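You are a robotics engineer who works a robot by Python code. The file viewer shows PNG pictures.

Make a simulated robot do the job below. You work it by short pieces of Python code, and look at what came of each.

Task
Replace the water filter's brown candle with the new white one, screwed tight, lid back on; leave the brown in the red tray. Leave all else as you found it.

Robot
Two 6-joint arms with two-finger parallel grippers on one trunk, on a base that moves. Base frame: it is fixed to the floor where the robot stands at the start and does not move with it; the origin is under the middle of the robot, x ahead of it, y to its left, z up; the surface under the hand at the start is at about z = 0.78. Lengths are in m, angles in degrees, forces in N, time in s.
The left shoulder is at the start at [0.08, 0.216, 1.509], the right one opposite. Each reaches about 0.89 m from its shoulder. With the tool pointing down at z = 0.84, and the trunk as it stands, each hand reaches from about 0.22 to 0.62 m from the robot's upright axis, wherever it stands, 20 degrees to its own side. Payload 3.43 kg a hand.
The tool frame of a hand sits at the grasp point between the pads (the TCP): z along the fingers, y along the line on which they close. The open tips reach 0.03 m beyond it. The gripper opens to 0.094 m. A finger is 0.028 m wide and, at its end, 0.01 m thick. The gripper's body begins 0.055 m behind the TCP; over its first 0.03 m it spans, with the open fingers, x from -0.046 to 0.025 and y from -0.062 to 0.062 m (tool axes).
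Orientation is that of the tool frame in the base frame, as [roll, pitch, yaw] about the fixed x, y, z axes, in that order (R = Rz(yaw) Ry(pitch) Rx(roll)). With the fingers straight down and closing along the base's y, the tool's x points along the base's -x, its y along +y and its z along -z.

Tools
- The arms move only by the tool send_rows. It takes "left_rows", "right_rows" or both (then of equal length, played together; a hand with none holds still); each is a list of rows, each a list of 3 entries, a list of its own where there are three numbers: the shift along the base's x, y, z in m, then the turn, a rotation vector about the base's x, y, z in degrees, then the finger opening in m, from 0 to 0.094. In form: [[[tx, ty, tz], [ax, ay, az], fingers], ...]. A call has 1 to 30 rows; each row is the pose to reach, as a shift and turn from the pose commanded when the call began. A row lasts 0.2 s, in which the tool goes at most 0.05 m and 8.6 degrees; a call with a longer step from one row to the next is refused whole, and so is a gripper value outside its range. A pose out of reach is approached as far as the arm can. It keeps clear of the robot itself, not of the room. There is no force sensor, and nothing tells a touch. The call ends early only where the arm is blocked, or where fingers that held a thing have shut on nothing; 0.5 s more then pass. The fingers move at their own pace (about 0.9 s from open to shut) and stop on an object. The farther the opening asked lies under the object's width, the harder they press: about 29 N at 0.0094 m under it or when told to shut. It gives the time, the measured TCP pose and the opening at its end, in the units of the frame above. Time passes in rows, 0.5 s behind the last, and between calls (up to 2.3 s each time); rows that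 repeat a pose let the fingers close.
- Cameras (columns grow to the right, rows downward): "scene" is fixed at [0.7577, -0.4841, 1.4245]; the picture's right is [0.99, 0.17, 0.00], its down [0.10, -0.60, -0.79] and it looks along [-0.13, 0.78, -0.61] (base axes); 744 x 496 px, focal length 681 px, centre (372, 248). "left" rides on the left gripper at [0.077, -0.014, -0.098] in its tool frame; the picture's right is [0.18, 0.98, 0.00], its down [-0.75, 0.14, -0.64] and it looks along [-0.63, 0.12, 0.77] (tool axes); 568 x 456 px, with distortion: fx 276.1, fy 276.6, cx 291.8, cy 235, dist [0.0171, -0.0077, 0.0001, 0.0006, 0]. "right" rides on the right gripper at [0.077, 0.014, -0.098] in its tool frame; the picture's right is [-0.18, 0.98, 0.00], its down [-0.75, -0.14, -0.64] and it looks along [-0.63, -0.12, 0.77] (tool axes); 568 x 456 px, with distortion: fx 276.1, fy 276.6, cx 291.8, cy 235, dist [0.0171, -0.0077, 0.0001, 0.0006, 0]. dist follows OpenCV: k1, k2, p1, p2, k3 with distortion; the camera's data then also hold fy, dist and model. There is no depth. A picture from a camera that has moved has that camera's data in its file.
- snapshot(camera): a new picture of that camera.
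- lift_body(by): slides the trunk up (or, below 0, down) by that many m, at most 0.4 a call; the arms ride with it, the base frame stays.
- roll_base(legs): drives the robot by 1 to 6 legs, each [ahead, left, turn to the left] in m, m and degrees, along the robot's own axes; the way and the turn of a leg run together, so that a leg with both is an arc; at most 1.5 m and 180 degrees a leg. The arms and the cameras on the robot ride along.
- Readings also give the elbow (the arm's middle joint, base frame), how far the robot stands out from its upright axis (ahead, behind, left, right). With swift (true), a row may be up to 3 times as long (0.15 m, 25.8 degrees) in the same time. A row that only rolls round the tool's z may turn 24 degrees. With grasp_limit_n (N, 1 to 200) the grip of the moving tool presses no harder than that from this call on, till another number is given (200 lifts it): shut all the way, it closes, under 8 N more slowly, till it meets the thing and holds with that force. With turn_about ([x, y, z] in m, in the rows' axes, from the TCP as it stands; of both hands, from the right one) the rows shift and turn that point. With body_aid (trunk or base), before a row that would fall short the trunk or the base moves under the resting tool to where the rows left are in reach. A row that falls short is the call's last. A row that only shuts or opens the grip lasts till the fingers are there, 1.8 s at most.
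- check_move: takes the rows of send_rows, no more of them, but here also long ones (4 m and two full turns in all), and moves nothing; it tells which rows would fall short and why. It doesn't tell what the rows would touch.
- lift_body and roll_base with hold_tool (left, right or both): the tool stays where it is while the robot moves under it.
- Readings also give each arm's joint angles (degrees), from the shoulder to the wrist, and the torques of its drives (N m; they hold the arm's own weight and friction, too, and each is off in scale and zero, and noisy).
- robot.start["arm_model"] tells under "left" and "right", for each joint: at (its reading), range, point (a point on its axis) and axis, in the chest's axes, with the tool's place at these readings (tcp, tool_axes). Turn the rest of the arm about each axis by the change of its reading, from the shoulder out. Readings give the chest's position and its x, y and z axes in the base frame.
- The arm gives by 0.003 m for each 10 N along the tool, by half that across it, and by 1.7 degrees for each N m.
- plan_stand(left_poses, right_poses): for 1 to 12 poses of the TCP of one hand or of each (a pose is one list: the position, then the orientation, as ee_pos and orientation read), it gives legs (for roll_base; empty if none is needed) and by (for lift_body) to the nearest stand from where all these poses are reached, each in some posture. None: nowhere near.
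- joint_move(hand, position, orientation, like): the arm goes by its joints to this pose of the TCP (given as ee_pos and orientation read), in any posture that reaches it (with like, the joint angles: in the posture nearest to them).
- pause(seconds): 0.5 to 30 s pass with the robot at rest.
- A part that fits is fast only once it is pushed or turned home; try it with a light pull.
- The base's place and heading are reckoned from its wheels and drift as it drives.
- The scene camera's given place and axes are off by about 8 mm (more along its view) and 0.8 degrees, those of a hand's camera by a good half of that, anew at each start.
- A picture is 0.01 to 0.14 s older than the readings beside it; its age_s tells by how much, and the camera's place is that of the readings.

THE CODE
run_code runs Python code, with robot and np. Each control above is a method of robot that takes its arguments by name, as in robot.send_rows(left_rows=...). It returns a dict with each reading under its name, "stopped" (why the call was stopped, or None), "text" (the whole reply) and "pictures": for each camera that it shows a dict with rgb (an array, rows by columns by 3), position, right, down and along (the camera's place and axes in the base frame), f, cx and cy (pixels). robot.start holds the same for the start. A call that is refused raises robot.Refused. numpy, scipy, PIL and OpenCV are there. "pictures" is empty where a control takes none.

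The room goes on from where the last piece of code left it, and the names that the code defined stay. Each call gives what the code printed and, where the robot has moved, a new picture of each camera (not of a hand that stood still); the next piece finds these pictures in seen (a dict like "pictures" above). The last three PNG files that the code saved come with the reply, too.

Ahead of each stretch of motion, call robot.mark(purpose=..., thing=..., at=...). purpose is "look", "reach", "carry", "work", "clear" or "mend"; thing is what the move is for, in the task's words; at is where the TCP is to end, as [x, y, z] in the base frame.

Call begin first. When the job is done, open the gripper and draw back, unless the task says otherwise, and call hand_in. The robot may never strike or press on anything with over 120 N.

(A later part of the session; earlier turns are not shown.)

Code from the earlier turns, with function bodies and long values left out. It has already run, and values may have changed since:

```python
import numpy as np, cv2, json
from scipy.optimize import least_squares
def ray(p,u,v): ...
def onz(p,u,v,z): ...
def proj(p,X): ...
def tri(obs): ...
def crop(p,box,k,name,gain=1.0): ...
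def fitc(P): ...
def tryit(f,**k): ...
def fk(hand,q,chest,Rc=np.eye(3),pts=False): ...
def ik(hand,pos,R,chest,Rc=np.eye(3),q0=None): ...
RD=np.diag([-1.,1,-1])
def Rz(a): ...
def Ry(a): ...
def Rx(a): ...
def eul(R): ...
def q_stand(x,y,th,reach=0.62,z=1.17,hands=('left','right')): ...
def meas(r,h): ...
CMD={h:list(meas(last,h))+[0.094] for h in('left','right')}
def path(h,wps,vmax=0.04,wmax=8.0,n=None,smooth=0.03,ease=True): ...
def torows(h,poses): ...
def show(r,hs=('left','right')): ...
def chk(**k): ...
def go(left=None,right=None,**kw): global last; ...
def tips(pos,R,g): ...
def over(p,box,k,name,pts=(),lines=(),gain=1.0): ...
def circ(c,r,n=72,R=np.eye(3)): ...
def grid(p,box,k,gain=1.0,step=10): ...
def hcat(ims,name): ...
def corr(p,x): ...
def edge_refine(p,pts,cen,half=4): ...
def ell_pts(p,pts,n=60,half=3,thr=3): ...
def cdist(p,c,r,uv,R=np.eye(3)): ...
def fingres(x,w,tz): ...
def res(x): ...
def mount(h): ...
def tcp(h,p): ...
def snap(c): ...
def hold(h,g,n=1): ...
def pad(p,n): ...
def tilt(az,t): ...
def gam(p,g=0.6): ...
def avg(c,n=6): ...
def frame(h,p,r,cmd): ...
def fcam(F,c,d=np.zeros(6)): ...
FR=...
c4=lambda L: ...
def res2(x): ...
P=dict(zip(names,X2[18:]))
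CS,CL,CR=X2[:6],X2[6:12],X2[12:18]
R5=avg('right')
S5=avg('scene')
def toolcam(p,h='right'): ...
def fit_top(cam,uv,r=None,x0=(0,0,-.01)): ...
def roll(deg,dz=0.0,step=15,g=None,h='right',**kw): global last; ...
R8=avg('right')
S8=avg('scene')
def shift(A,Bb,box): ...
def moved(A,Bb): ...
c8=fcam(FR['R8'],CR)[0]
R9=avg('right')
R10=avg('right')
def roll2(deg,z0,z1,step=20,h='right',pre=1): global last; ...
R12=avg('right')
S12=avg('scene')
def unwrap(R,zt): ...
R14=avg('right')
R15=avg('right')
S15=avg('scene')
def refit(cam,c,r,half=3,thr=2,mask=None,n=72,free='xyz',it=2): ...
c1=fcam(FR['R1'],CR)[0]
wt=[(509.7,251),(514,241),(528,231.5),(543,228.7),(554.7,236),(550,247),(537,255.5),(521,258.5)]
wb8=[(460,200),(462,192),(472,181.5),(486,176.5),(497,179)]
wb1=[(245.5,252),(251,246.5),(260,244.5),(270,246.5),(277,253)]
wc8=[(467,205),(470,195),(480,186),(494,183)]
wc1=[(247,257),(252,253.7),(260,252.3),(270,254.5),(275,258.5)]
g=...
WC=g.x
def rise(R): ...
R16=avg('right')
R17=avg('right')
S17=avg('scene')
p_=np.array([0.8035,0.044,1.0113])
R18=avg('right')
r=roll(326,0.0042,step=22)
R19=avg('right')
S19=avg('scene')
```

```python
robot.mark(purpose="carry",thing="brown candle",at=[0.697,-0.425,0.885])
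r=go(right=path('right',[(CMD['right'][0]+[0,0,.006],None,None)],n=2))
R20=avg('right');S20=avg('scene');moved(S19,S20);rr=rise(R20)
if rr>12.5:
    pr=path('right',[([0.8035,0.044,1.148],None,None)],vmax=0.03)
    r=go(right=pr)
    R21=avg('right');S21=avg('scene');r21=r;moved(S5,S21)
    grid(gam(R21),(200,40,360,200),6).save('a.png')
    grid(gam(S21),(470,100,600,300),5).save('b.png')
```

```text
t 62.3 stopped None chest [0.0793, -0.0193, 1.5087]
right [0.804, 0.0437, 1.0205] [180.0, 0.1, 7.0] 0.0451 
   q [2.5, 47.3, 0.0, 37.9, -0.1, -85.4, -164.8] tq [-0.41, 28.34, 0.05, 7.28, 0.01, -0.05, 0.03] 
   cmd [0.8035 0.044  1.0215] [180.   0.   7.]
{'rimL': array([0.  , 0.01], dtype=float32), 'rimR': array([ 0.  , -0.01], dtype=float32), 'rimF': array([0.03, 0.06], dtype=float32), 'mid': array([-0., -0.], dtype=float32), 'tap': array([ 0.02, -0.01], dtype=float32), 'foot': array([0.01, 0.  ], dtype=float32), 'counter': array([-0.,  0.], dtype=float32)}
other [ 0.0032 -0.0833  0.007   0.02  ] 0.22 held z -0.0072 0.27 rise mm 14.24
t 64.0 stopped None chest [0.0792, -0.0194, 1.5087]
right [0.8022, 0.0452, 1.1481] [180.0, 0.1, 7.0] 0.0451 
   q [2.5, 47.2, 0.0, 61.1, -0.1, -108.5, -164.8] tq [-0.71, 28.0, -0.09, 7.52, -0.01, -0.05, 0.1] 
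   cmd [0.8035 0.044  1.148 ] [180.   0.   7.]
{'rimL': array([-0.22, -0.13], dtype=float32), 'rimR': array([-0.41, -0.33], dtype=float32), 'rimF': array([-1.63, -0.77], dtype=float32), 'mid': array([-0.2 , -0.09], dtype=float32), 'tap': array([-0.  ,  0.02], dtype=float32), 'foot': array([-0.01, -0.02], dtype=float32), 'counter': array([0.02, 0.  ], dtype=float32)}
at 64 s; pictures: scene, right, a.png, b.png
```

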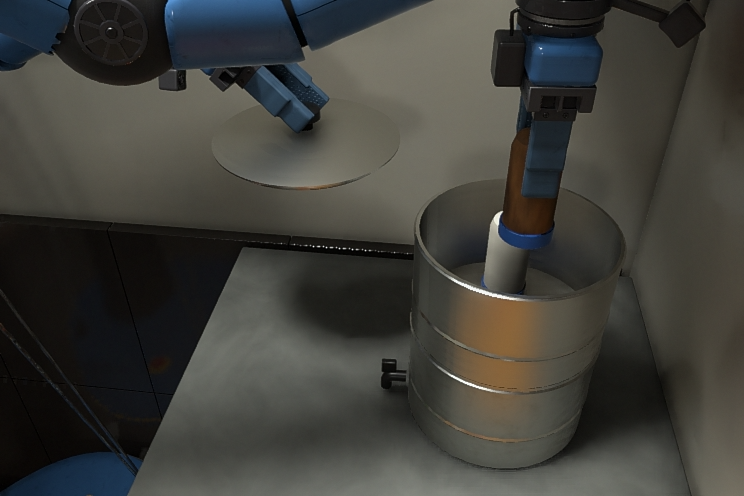

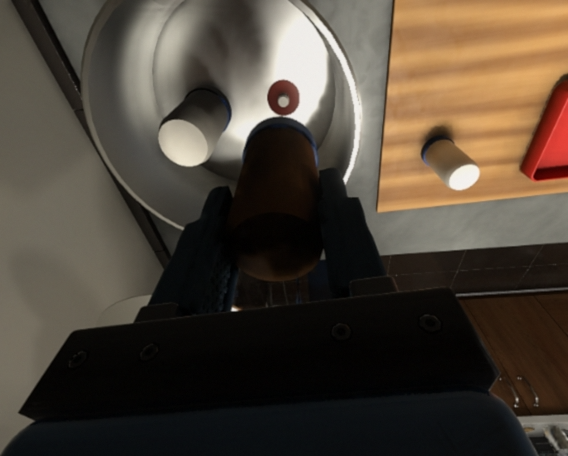

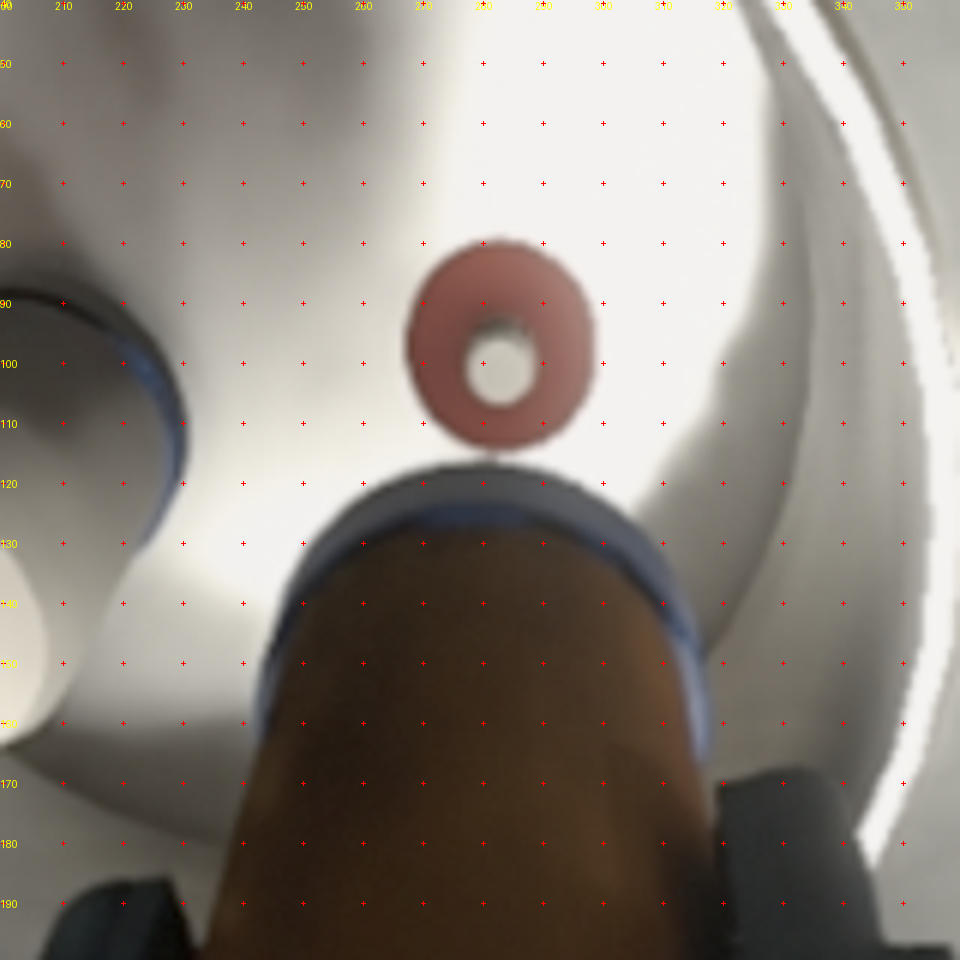

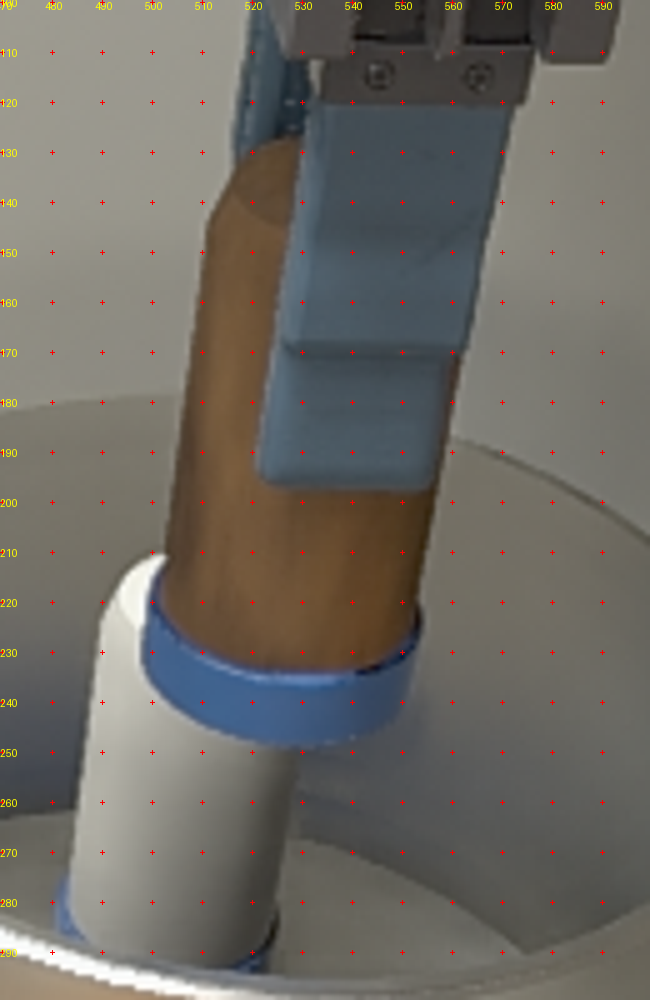

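```python
FR['R21']=frame('right',R21,r21,CMD['right'][0]);c21,p21,Rr21=fcam(FR['R21'],CR);cS21=corr(S21,CS)
print(p21)
print('washer',refit(c21,[.803,.044,.9135],.017,half=4,free='xyr')[:2])
print('stud',refit(c21,[.803,.044,.93],.006,half=2,free='yzr')[:2])
print('other',refit(c21,[P['gx'],P['gy'],P['tz2']],.02,half=4,free='xyr')[:2])
print('white top',refit(c21,WC[:3],.02,half=4,thr=8,free='xyr')[:2])
bot=[(498,231),(503,239),(514,245.5),(530,248.5),(543,245.5),(551,238)]
g=least_squares(lambda q:cdist(cS21,[q[0],p21[1],q[1]],q[2],bot),[.803,1.055,.025],x_scale=.001);print('brown bottom',g.x,'below tcp',p21[2]-g.x[1],g.fun)
t21=toolcam(gam(R21));print('in hand bottom',refit(t21,[0,0,.093],.025,half=3,free='xy',mask=lambda Q:Q[:,1]<140)[:2], 'top',refit(t21,[-.001,0,-.0072],.02,half=3,free='xy',mask=lambda Q:Q[:,1]>262)[:2])
print('tray',[onz(c21,u,v,z) for u,v,z in((521,170,.79),(556,82,.79),(533,181,.82))])
TP=np.array([0.70,-0.425])
pr=path('right',[([0.795,-0.11,1.15],Rz(172)@RD,None),([0.725,-0.37,1.05],Rz(143)@RD,None),([*TP,0.96],Rz(136)@RD,None),([*TP,0.91],None,None)],vmax=0.042,smooth=0.05)
print(len(pr));chk(right=pr+[(np.array([*TP,0.88]),Rz(136)@RD,0)])
for p in pr:print(p[0])
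```

```text
[0.8032 0.0442 1.1482]
washer (array([0.8034, 0.0456, 0.9135, 0.0177]), 0.35)
stud (array([0.803 , 0.0454, 0.9256, 0.0054]), 0.31)
other (array([0.7971, 0.1283, 1.0145, 0.02  ]), 0.24)
white top (array([ 0.6789, -0.2013,  0.8885,  0.0202]), 0.09)
brown bottom [0.8024 1.0593 0.0243] below tcp 0.08891209399746147 [ 0.1496 -0.2672 -0.0819  0.3475 -0.092  -0.0375]
in hand bottom (array([-0.0014, -0.0008,  0.093 ,  0.025 ]), 0.12) top (array([-0.0013, -0.0004, -0.0072,  0.02  ]), 0.2)
tray [array([ 0.6307, -0.3631,  0.79  ]), array([ 0.7712, -0.3479,  0.79  ]), array([ 0.6251, -0.3669,  0.82  ])]
16
right hand would fall short: row 5 (row 5: joint 5 at its end (1 is at the shoulder); short by 0.031 m and 3.0 degrees; another posture of the arm reaches the last pose; with body_aid the robot looks for a place from which the rows are in reach)
[0.8025 0.0255 1.1482]
[ 0.8006 -0.0093  1.1487]
[ 0.7983 -0.0503  1.1492]
[ 0.7948 -0.0908  1.1475]
[ 0.7886 -0.1298  1.1404]
[ 0.7795 -0.1675  1.1279]
[ 0.7695 -0.2047  1.1136]
[ 0.7595 -0.2419  1.0993]
[ 0.7495 -0.2791  1.085 ]
[ 0.7395 -0.3163  1.0707]
[ 0.7295 -0.3509  1.0533]
[ 0.7198 -0.3796  1.0287]
[ 0.7104 -0.4021  0.9968]
[ 0.7036 -0.417   0.9607]
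[ 0.7    -0.425   0.9285]
[ 0.7   -0.425  0.91 ]
at 64 s; pictures: scene
```

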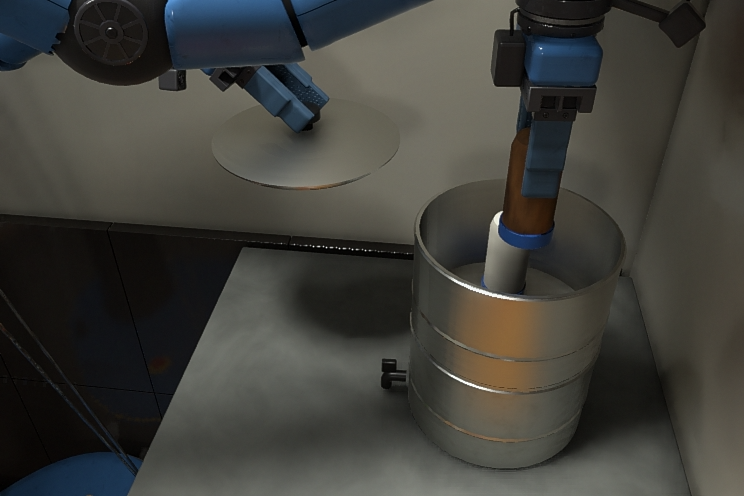

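```python
TP=np.array([0.695,-0.435])
pr=path('right',[([0.825,-0.09,1.147],Rz(173)@RD,None),([0.775,-0.29,1.06],Rz(152)@RD,None),([*TP,0.975],Rz(134)@RD,None),([*TP,0.905],None,None)],vmax=0.042,smooth=0.05)
c=robot.check_move(right_rows=torows('right',pr+[(np.array([*TP,0.876]),Rz(134)@RD,0)]))['text'];print(len(pr),c)
for p in pr[:6]:print(p[0])
if c.startswith('every row'):
    r=go(right=pr)
    R22=avg('right');r22=r
    grid(gam(R22,.8),(0,0,568,330),3,step=20).save('a.png')
```

```text
17 every row is in reach
[0.8063 0.0265 1.1479]
[ 0.8116 -0.0067  1.1476]
[ 0.8177 -0.0456  1.1471]
[ 0.8198 -0.0835  1.1427]
[ 0.8166 -0.1202  1.133 ]
[ 0.8086 -0.1556  1.1184]
t 67.8 stopped None chest [0.0793, -0.0197, 1.5087]
right [0.6943, -0.4331, 0.9066] [-179.9, 0.1, -45.9] 0.0451 
   q [53.7, 30.1, 0.0, 47.9, 0.1, -78.2, -163.3] tq [-0.21, 22.84, -0.11, 7.23, -0.04, -0.07, 0.09] 
   cmd [ 0.695 -0.435  0.905] [180.   0. -46.]
at 68 s; pictures: scene, right, a.png
```

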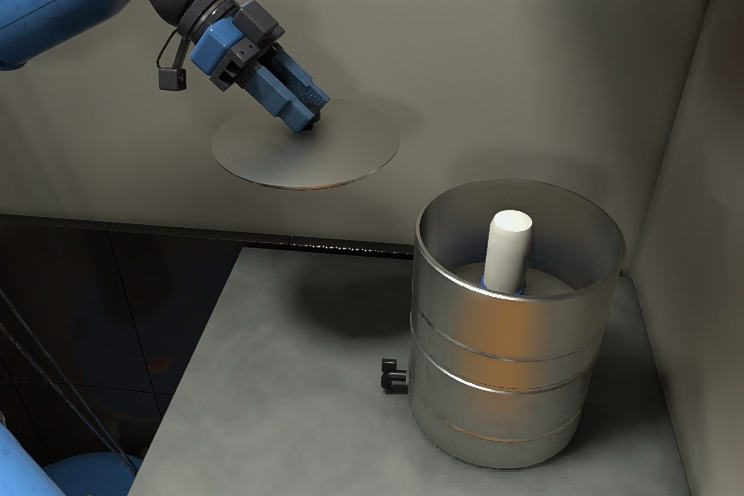

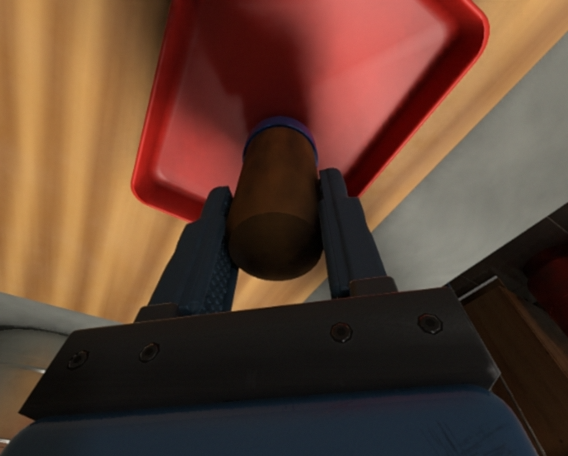

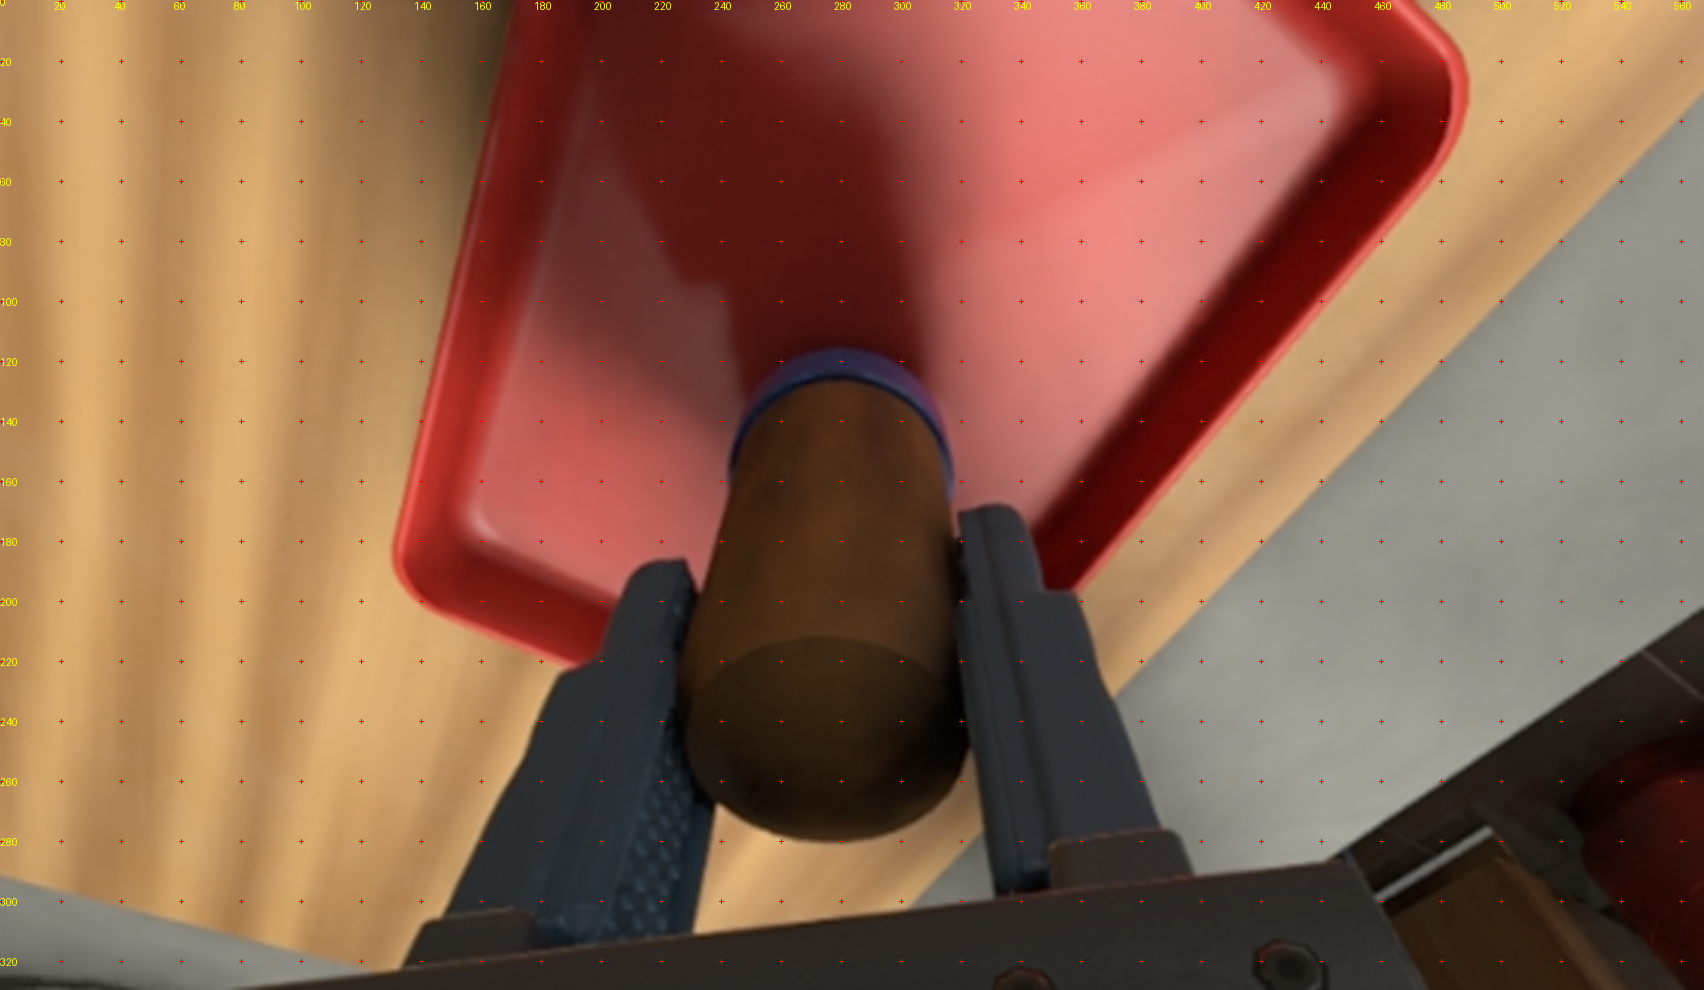

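```python
FR['R22']=frame('right',R22,r22,CMD['right'][0]);c22=fcam(FR['R22'],CR)[0]
print([onz(c22,u,v,.792)[:2] for u,v in((158,175),(195,20),(445,32),(345,168))])
p0_=CMD['right']
r=go(right=[(np.array([*TP,z]),p0_[1],0.0) for z in(0.898,0.890,0.885,0.882,0.8805)])
print(tcp('right',snap('right'))[0])
```

```text
[array([ 0.7639, -0.3529]), array([ 0.776, -0.466]), array([ 0.6485, -0.5448]), array([ 0.6398, -0.4438])]
t 69.0 stopped None chest [0.0775, -0.02, 1.5077]
right [0.6948, -0.4346, 0.8842] [179.9, 0.5, -45.7] 0.0451 
   q [53.7, 33.4, 0.0, 38.0, 0.0, -71.8, -163.3] tq [0.58, 16.75, -0.2, 3.94, -0.09, 0.51, -0.05] 
   cmd [ 0.695  -0.435   0.8805] [180.   0. -46.]
[ 0.6956 -0.4346  0.8854]
at 69 s; pictures: scene, right
```

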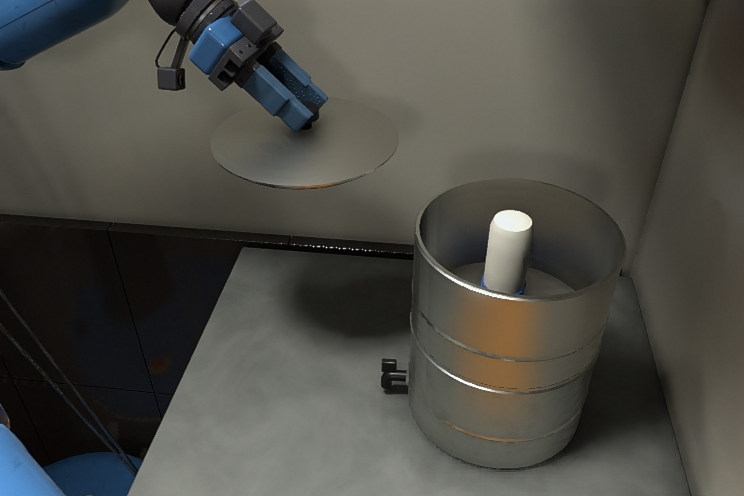

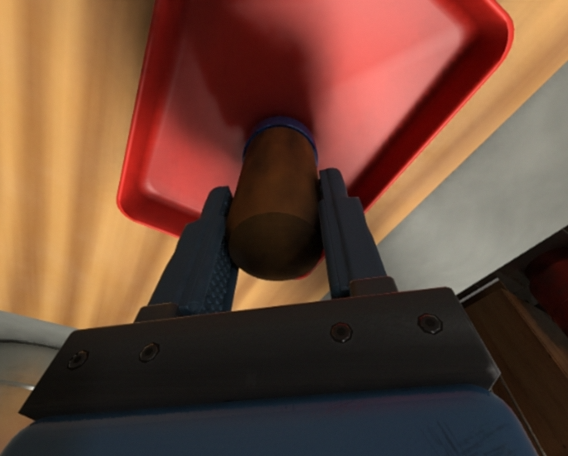

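```python
robot.mark(purpose="clear",thing="brown candle",at=[*TP,0.95])
r=go(right=[(np.array([*TP,0.884]),CMD['right'][1],0.072)])
W=np.array([0.679,-0.202]);RW=Rz(161)@RD
robot.mark(purpose="reach",thing="new white candle",at=[*W,0.881])
pr=path('right',[([*TP,0.955],None,None),([*W,0.955],RW,None),([*W,0.908],None,None)],vmax=0.036,smooth=0.03)
for p in pr:print(p[0])
chk(right=pr)
r=go(right=pr)
R23=avg('right');r23=r;t=toolcam(gam(R23,.8));print(tcp('right',R23)[0],eul(tcp('right',R23)[1]))
a=refit(t,[0,0,.0195],.02,half=6,thr=3,it=3);print(a[:2])
b=refit(t,[0,0,.119],.025,half=4,thr=3,free='xy',mask=lambda Q:Q[:,1]<135);print(b[:2])
over(t,(190,90,380,290),5,'a.png',(),[circ(a[0][:3],a[0][3]),circ(b[0][:3],b[0][3])])
```

```text
t 70.3 stopped None chest [0.0811, -0.0211, 1.5071]
right [0.6945, -0.4347, 0.8842] [179.9, 0.2, -46.3] 0.0722 
   q [53.7, 33.0, 0.0, 38.7, 0.0, -72.0, -162.9] tq [-0.22, 22.18, -0.16, 6.1, 0.03, 0.05, 0.05] 
   cmd [ 0.695 -0.435  0.884] [180.   0. -46.]
[ 0.695  -0.435   0.8989]
[ 0.695  -0.4348  0.9269]
[ 0.6942 -0.4238  0.949 ]
[ 0.6924 -0.3966  0.955 ]
[ 0.6901 -0.3636  0.955 ]
[ 0.6878 -0.3305  0.955 ]
[ 0.6856 -0.2974  0.955 ]
[ 0.6833 -0.2643  0.955 ]
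[ 0.681  -0.2313  0.9549]
[ 0.6795 -0.2086  0.9445]
[ 0.679  -0.202   0.9229]
[ 0.679 -0.202  0.908]
every row is in reach
t 73.0 stopped None chest [0.0813, -0.0211, 1.5071]
right [0.6792, -0.2021, 0.9094] [-180.0, 0.3, -19.1] 0.0722 
   q [27.0, 13.6, 0.0, 73.9, 0.1, -87.6, -163.2] tq [-0.22, 16.71, 0.04, 6.38, 0.07, 0.15, 0.02] 
   cmd [ 0.679 -0.202  0.908] [180.   0. -19.]
[ 0.6795 -0.2013  0.9089] [np.float64(-179.95153166472028), np.float64(0.10933449338362732), np.float64(-19.08629290533506)]
(array([-0.0019,  0.0015,  0.0198,  0.02  ]), 0.24)
(array([-0.0018,  0.0015,  0.119 ,  0.025 ]), 0.58)
at 73 s; pictures: scene, right, a.png
```

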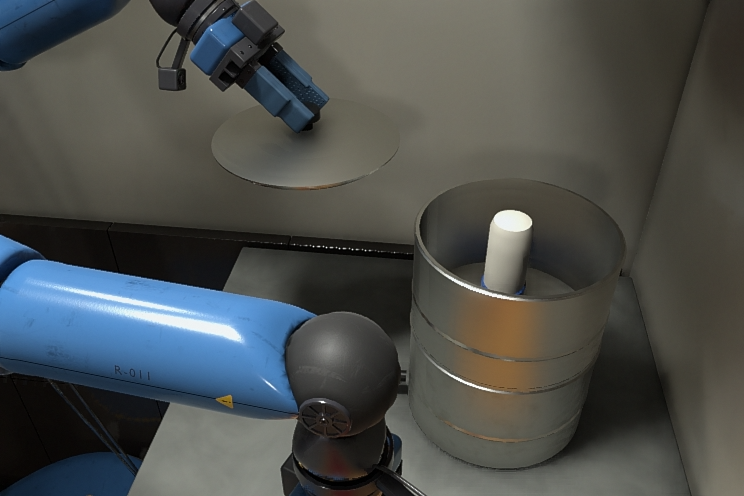

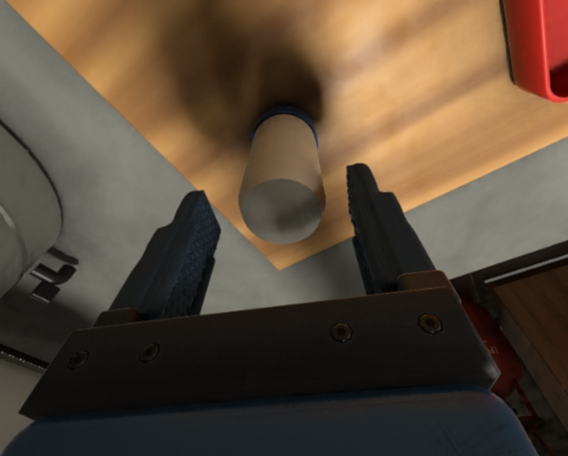

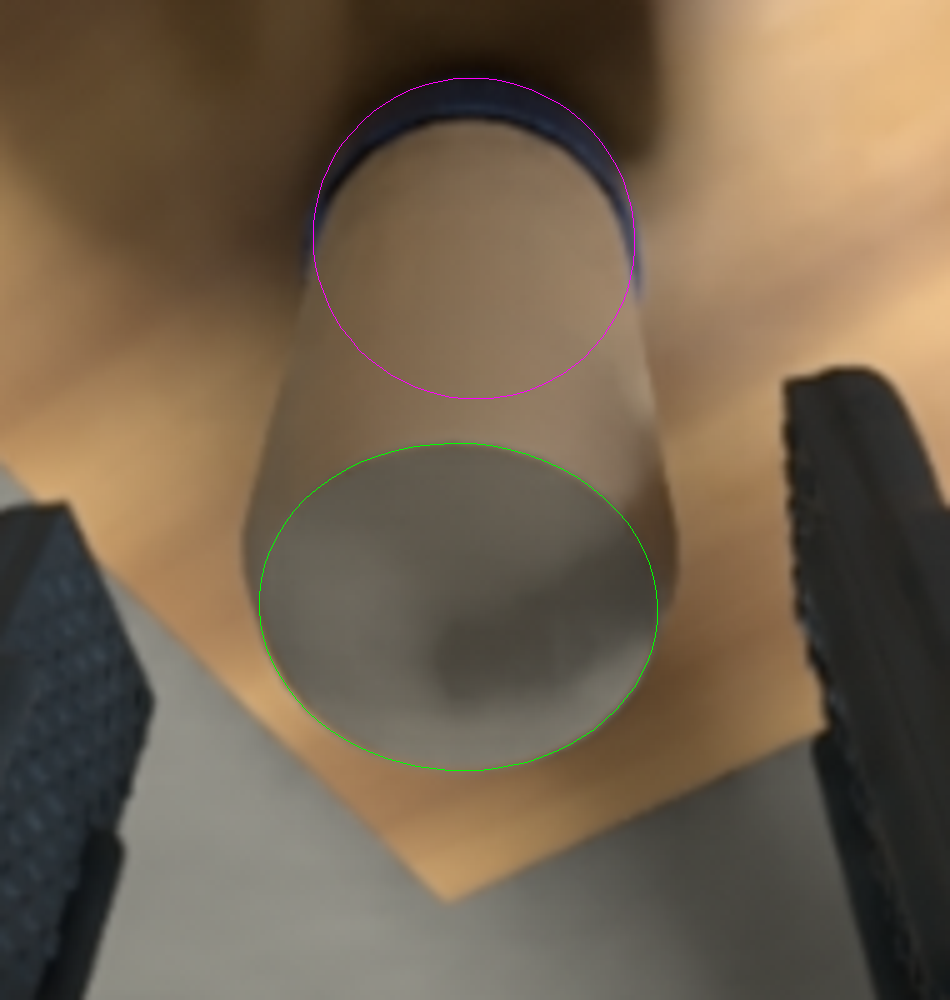

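```python
tg=CMD['right'][0]+RW@np.array([-0.0007,0.0015,0.0275]);print(tg)
r=go(right=path('right',[(tg,None,0.058)],n=4))
R24=avg('right');t=toolcam(gam(R24,.8))
a=refit(t,[-.001,0,-.008],.02,half=5,thr=2,it=3);print(a[:2])
b=refit(t,[0,0,.092],.025,half=3,thr=2,free='xy',mask=lambda Q:Q[:,1]<140);print(b[:2])
if abs(a[0][0]+.001)<.0012 and abs(a[0][1])<.002:
    r=go(right=hold('right',0.0))
    R25=avg('right');t=toolcam(gam(R25,.8))
    print(refit(t,[-.001,0,-.008],.02,half=5,thr=2,it=3)[:2],refit(t,[0,0,.092],.025,half=3,thr=2,free='xy',mask=lambda Q:Q[:,1]<140)[:2])
    hcat([grid(gam(R,.6),(210,105,345,295),5) for R in(R22,R25)],'a.png')
```

```text
[ 0.6778 -0.2032  0.8805]
t 74.7 stopped None chest [0.0811, -0.0209, 1.5071]
right [0.677, -0.2013, 0.881] [179.9, 0.3, -19.1] 0.0568 
   q [27.2, 14.4, 0.0, 67.7, 0.1, -82.3, -163.4] tq [-0.14, 16.19, -0.27, 6.69, 0.03, 0.09, 0.06] 
   cmd [ 0.6778 -0.2032  0.8805] [180.   0. -19.]
(array([-0.0014, -0.0006, -0.0071,  0.02  ]), 0.24)
(array([-0.0009, -0.0007,  0.092 ,  0.025 ]), 0.24)
t 76.5 stopped None chest [0.0806, -0.0208, 1.5072]
right [0.6771, -0.2011, 0.8814] [180.0, 0.3, -19.2] 0.0455 
   q [27.1, 14.5, 0.0, 67.5, 0.0, -82.3, -163.3] tq [-0.7, 15.83, -0.1, 5.92, 0.06, 0.5, 0.09] 
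   cmd [ 0.6778 -0.2032  0.8805] [180.   0. -19.]
(array([-0.0012, -0.0004, -0.007 ,  0.02  ]), 0.48) (array([-0.0008, -0.0006,  0.092 ,  0.025 ]), 0.41)
at 77 s; pictures: scene, right, a.png
```

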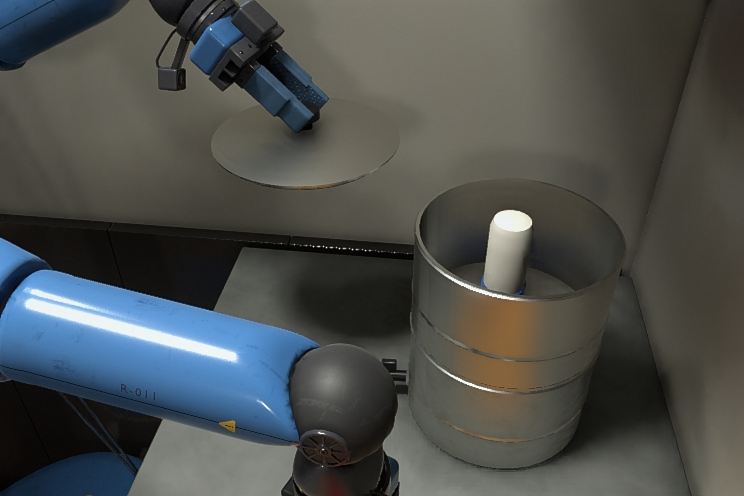

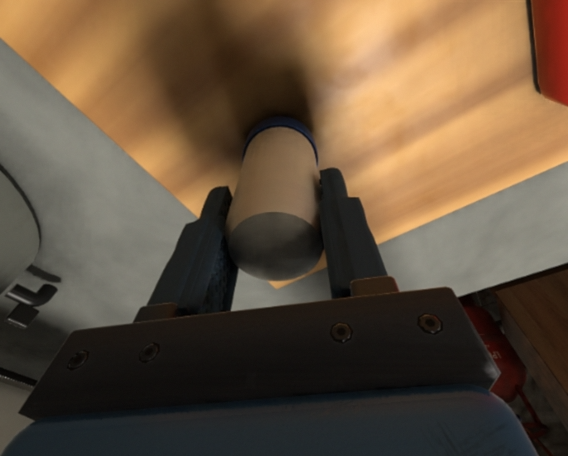

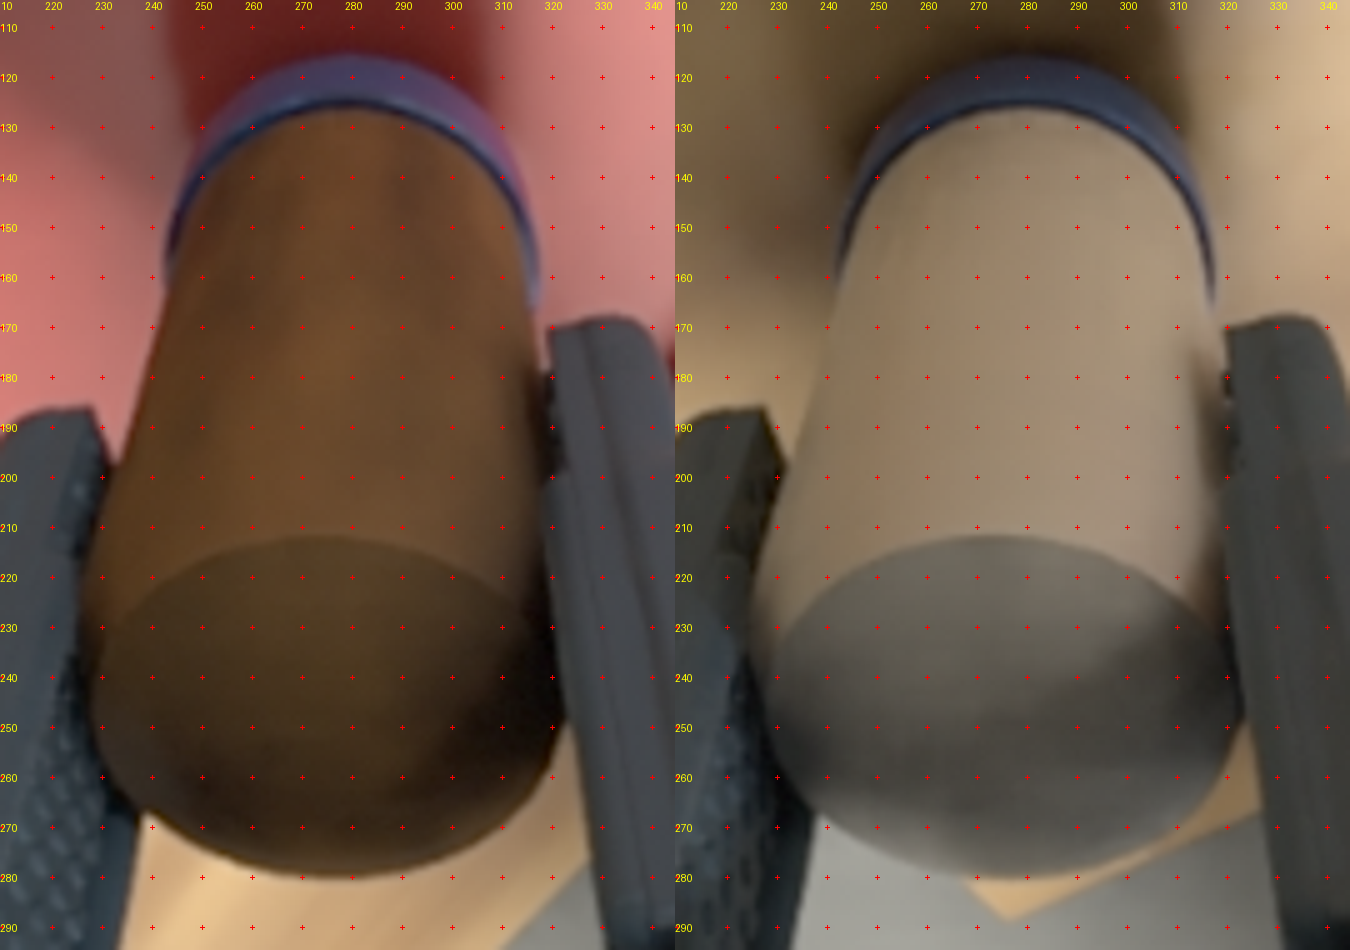

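```python
B=np.array([0.8035,0.044]);RB=Rz(187)@RD
robot.mark(purpose="carry",thing="new white candle",at=[*B,1.012])
pr=path('right',[([0.680,-0.203,0.93],None,None),([0.82,-0.125,1.135],Rz(170)@RD,None),([0.815,-0.04,1.15],Rz(178)@RD,None),([*B,1.15],RB,None),([*B,1.032],None,None)],vmax=0.036,smooth=0.025)
for p in pr:print(p[0],round(np.hypot(p[0][0]-.8,p[0][1]-.085),3),round(p[0][2]-.093,3))
c=robot.check_move(right_rows=torows('right',pr))['text'];print(len(pr),c)
if c.startswith('every row'):
    r=go(right=pr)
    R26=avg('right');S26=avg('scene');print(tcp('right',R26)[0],eul(tcp('right',R26)[1]));rise(R26);rise(R20);rise(R19);rise(R17);moved(S20,S26)
    for R in(R17,R19,R20,R26):
        t=toolcam(gam(R,.8));print(np.round(eul(tcp('right',R)[1]),2),refit(t,[0,0,.092],.025,half=3,thr=2,free='xy',mask=lambda Q:Q[:,1]<140)[:2])
```

```text
[ 0.6785 -0.2031  0.8958] 0.313 0.803
[ 0.682  -0.2017  0.9237] 0.31 0.831
[ 0.6955 -0.1944  0.9526] 0.298 0.86
[ 0.7138 -0.1842  0.9794] 0.283 0.886
[ 0.7321 -0.174   1.0063] 0.268 0.913
[ 0.7504 -0.1638  1.0331] 0.254 0.94
[ 0.7687 -0.1536  1.0599] 0.241 0.967
[ 0.787  -0.1434  1.0867] 0.229 0.994
[ 0.8053 -0.1332  1.1135] 0.218 1.021
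[ 0.8172 -0.1156  1.1337] 0.201 1.041
[ 0.8176 -0.0849  1.1421] 0.171 1.049
[ 0.8155 -0.0514  1.1476] 0.137 1.055
[ 0.8119 -0.0178  1.1499] 0.103 1.057
[0.8073 0.0159 1.15  ] 0.069 1.057
[0.8041 0.0396 1.1399] 0.046 1.047
[0.8035 0.044  1.1103] 0.041 1.017
[0.8035 0.044  1.0762] 0.041 0.983
[0.8035 0.044  1.0473] 0.041 0.954
[0.8035 0.044  1.032 ] 0.041 0.939
19 every row is in reach
t 80.9 stopped None chest [0.0815, -0.0211, 1.5071]
right [0.8036, 0.0446, 1.0321] [179.9, 0.1, 6.8] 0.0455 
   q [2.5, 46.7, 0.0, 41.2, -0.1, -88.0, -164.7] tq [-0.3, 28.11, -0.18, 7.7, 0.01, -0.1, 0.03] 
   cmd [0.8035 0.044  1.032 ] [180.   0.   7.]
[0.8038 0.0434 1.0321] [np.float64(179.92899069289373), np.float64(0.11513243608059126), np.float64(6.926524151140554)]
other [ 0.0032 -0.0839  0.0182  0.02  ] 0.25 held z -0.0075 0.28 rise mm 25.7
other [ 0.0032 -0.0833  0.007   0.02  ] 0.22 held z -0.0072 0.27 rise mm 14.24
other [ 0.0029 -0.0834  0.0012  0.02  ] 0.22 held z -0.0072 0.23 rise mm 8.44
other [ 0.0026 -0.0837 -0.0024  0.02  ] 0.22 held z -0.008 0.22 rise mm 5.67
{'rimL': array([-0.  ,  0.01], dtype=float32), 'rimR': array([0.02, 0.01], dtype=float32), 'rimF': array([ 0.01, -0.01], dtype=float32), 'mid': array([-0.04, -0.03], dtype=float32), 'tap': array([-0.01, -0.02], dtype=float32), 'foot': array([-0.01,  0.01], dtype=float32), 'counter': array([0.02, 0.01], dtype=float32)}
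[-179.87    0.05    6.89] (array([-0.0013, -0.0006,  0.092 ,  0.025 ]), 0.29)
[179.82   0.07   7.07] (array([-0.0008, -0.0009,  0.092 ,  0.025 ]), 0.33)
[179.92   0.06   7.04] (array([-0.0008, -0.0009,  0.092 ,  0.025 ]), 0.23)
[179.93   0.12   6.93] (array([-0.0005, -0.0005,  0.092 ,  0.025 ]), 0.95)
at 81 s; pictures: scene, right
```

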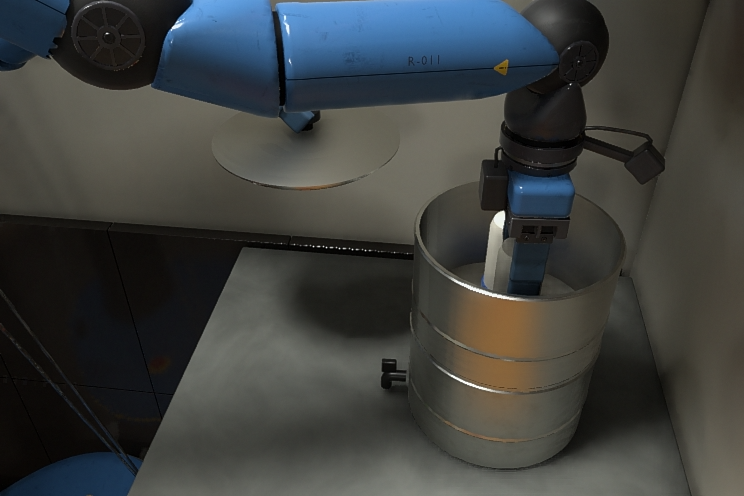

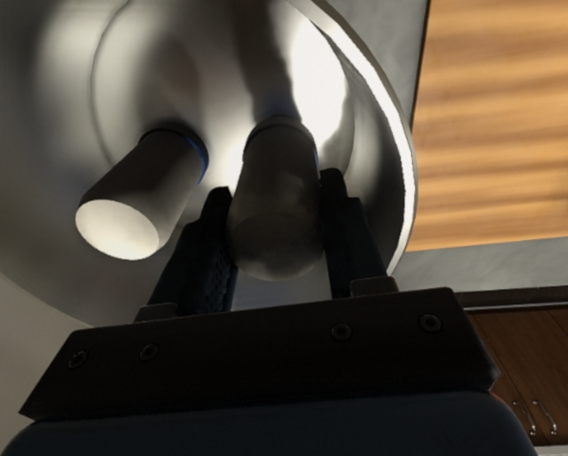

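```python
B=np.array([0.8034,0.0443])
r=go(right=[(np.array([*B,z]),RB,0.0) for z in(1.026,1.020,1.016,1.013,1.0105)])
R27=avg('right');S27=avg('scene');print(tcp('right',R27)[0],eul(tcp('right',R27)[1]));rise(R27);moved(S26,S27)
```

```text
t 82.1 stopped None chest [0.0793, -0.0216, 1.5084]
right [0.8041, 0.0447, 1.0118] [179.9, 0.2, 6.8] 0.0455 
   q [2.5, 48.8, 0.0, 33.3, 0.0, -82.3, -164.7] tq [-0.58, 27.09, -0.23, 6.14, 0.23, 0.52, 0.05] 
   cmd [0.8034 0.0443 1.0105] [180.   0.   7.]
[0.8042 0.0432 1.0114] [np.float64(179.8741474543838), np.float64(0.1331039168838631), np.float64(6.780701560335464)]
other [ 0.003  -0.0835 -0.0016  0.02  ] 0.18 held z -0.0075 0.31 rise mm 5.91
{'rimL': array([0.46, 0.08], dtype=float32), 'rimR': array([ 0.37, -0.01], dtype=float32), 'rimF': array([0.62, 0.01], dtype=float32), 'mid': array([0.14, 0.02], dtype=float32), 'tap': array([-0.02,  0.01], dtype=float32), 'foot': array([-0.04, -0.01], dtype=float32), 'counter': array([0.02, 0.01], dtype=float32)}
at 82 s; pictures: scene, right
```

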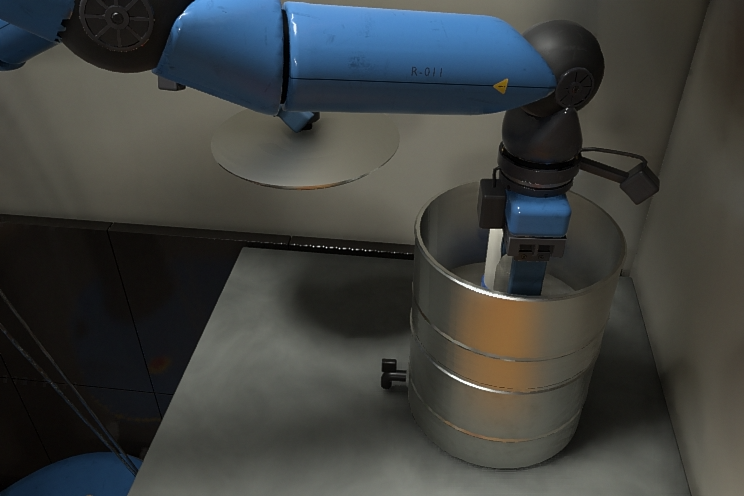

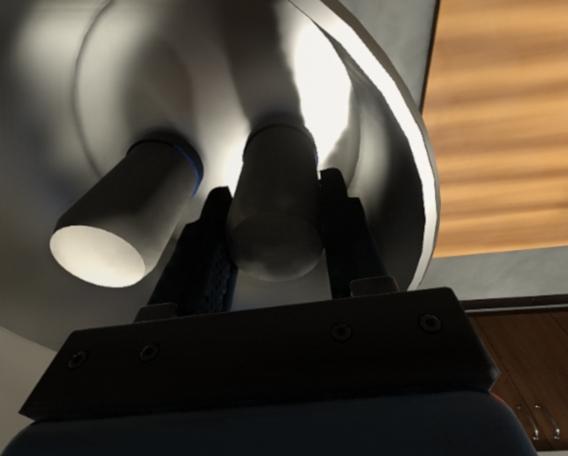

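```python
robot.mark(purpose="work",thing="new white candle",at=[*B,1.004])
r=roll(-326,-0.0028,step=18)
R28=avg('right');S28=avg('scene');print(tcp('right',R28)[0],eul(tcp('right',R28)[1]));rise(R28);moved(S26,S28)
```

```text
t 86.5 stopped None chest [0.0789, -0.0217, 1.5083]
right [0.803, 0.0456, 1.0108] [179.9, 0.2, 40.9] 0.0455 
   q [2.5, 49.1, 0.0, 32.4, -0.1, -81.7, 161.3] tq [-0.25, 25.59, 0.13, 5.0, 0.05, 0.59, 0.12] 
   cmd [0.8034 0.0443 1.0077] [180.   0.  41.]
[0.8037 0.043  1.0112] [np.float64(179.83704217234754), np.float64(0.17825147735424324), np.float64(40.91228044861923)]
other [ 0.0491 -0.0676 -0.003   0.02  ] 0.22 held z -0.0074 0.29 rise mm 4.4
{'rimL': array([0.45, 0.07], dtype=float32), 'rimR': array([ 0.36, -0.02], dtype=float32), 'rimF': array([-1.5 , -0.77], dtype=float32), 'mid': array([0.15, 0.03], dtype=float32), 'tap': array([ 0.  , -0.01], dtype=float32), 'foot': array([-0.02, -0.01], dtype=float32), 'counter': array([0.01, 0.  ], dtype=float32)}
at 86 s; pictures: scene, right
```

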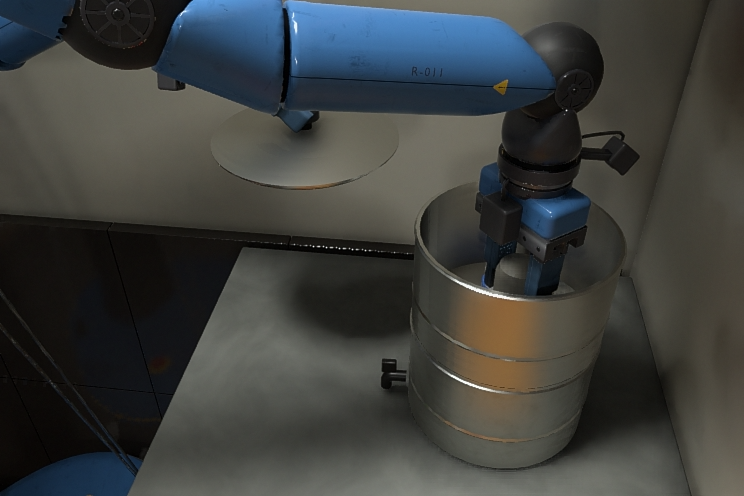

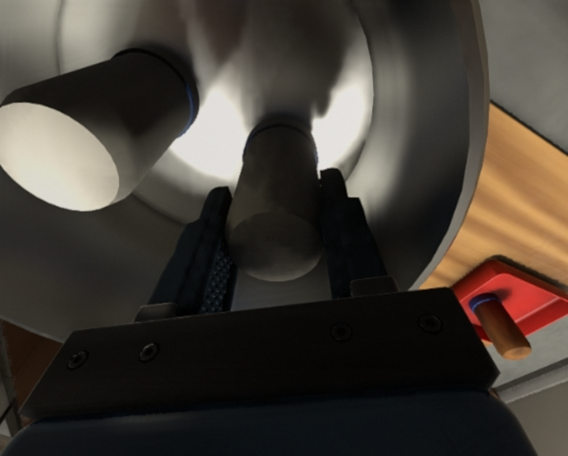

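```python
def regrip(z):
    go(right=[(np.array([*B,z]),CMD['right'][1],0.056)])
    roll(326,0,step=23.5)
    go(right=hold('right',0.0))
regrip(1.0098)
r=roll(-326,-0.0024,step=22)
R29=avg('right');S29=avg('scene');a=rise(R29);moved(S28,S29)
if 1.8<a<3.4:
    regrip(1.008)
    r=roll(-326,-0.0024,step=22)
    R30=avg('right');S30=avg('scene');a=rise(R30);moved(S28,S30)
```

```text
t 87.5 stopped None chest [0.0805, -0.0207, 1.5085]
right [0.804, 0.0444, 1.0101] [179.9, 0.2, 40.9] 0.0567 
   q [2.5, 48.9, 0.0, 32.6, -0.1, -81.7, 161.3] tq [-0.32, 27.26, -0.32, 6.74, 0.0, 0.0, 0.01] 
   cmd [0.8034 0.0443 1.0098] [180.   0.  41.]
t 90.6 stopped None chest [0.0807, -0.0207, 1.5085]
right [0.8043, 0.0447, 1.0097] [179.7, 0.2, 7.1] 0.0567 
   q [2.4, 49.3, 0.0, 31.9, -0.2, -81.5, -164.8] tq [-0.33, 27.52, -0.03, 6.49, 0.04, -0.06, 0.1] 
   cmd [0.8034 0.0443 1.0098] [180.   0.   7.]
t 91.9 stopped None chest [0.0803, -0.0209, 1.5085]
right [0.8038, 0.0444, 1.0099] [179.8, 0.3, 7.1] 0.0448 
   q [2.4, 49.3, 0.0, 31.9, -0.1, -81.5, -164.9] tq [-0.4, 28.55, -0.04, 6.39, -0.01, 0.34, 0.08] 
   cmd [0.8034 0.0443 1.0098] [180.   0.   7.]
t 95.3 stopped None chest [0.0805, -0.0205, 1.5085]
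right [0.8035, 0.045, 1.0077] [179.9, 0.4, 41.0] 0.0448 
   q [2.4, 49.0, 0.0, 32.2, -0.3, -81.4, 161.2] tq [-0.64, 27.52, 0.0, 5.94, 0.6, 0.42, 0.0] 
   cmd [0.8034 0.0443 1.0074] [180.   0.  41.]
other [ 0.0493 -0.0673 -0.0064  0.02  ] 0.23 held z -0.0088 0.45 rise mm 2.43
{'rimL': array([-0.06, -0.04], dtype=float32), 'rimR': array([-0.05, -0.02], dtype=float32), 'rimF': array([-0.23, -0.1 ], dtype=float32), 'mid': array([-0.08, -0.05], dtype=float32), 'tap': array([-0.  , -0.01], dtype=float32), 'foot': array([-0.03,  0.  ], dtype=float32), 'counter': array([-0.02, -0.  ], dtype=float32)}
t 96.8 stopped None chest [0.081, -0.0205, 1.5085]
right [0.8036, 0.0453, 1.008] [179.9, 0.4, 41.0] 0.0559 
   q [2.4, 49.0, 0.0, 32.3, -0.3, -81.5, 161.3] tq [-0.08, 28.49, 0.14, 6.7, -0.04, 0.16, 0.04] 
   cmd [0.8034 0.0443 1.008 ] [180.   0.  41.]
t 100.1 stopped None chest [0.0807, -0.0207, 1.5085]
right [0.8039, 0.0449, 1.0077] [179.9, 0.3, 7.2] 0.0559 
   q [2.5, 49.1, 0.0, 32.0, 0.0, -81.3, -165.0] tq [-0.07, 27.49, 0.18, 6.41, -0.08, 0.06, 0.07] 
   cmd [0.8034 0.0443 1.008 ] [180.   0.   7.]
t 101.2 stopped None chest [0.0802, -0.0208, 1.5085]
right [0.8035, 0.0451, 1.0082] [179.9, 0.3, 7.2] 0.0455 
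   q [2.5, 49.2, 0.0, 31.9, 0.0, -81.3, -165.0] tq [-0.17, 27.71, -0.15, 6.89, 0.0, 0.32, 0.02] 
   cmd [0.8034 0.0443 1.008 ] [180.   0.   7.]
t 104.8 stopped None chest [0.0803, -0.0208, 1.5085]
right [0.8025, 0.0442, 1.0063] [179.9, 0.1, 41.1] 0.0455 
   q [2.5, 49.2, 0.0, 31.6, -0.1, -80.9, 161.1] tq [-0.14, 26.17, -0.11, 5.59, 0.08, -0.19, 0.02] 
   cmd [0.8034 0.0443 1.0056] [180.   0.  41.]
other [ 0.0494 -0.0674 -0.0072  0.02  ] 0.19 held z -0.0083 0.36 rise mm 1.09
{'rimL': array([-0.07,  0.02], dtype=float32), 'rimR': array([-0.07, -0.01], dtype=float32), 'rimF': array([-0.23,  0.02], dtype=float32), 'mid': array([-0.06, -0.01], dtype=float32), 'tap': array([ 0.02, -0.03], dtype=float32), 'foot': array([-0.05, -0.02], dtype=float32), 'counter': array([-0.02, -0.  ], dtype=float32)}
at 105 s; pictures: scene, right
```

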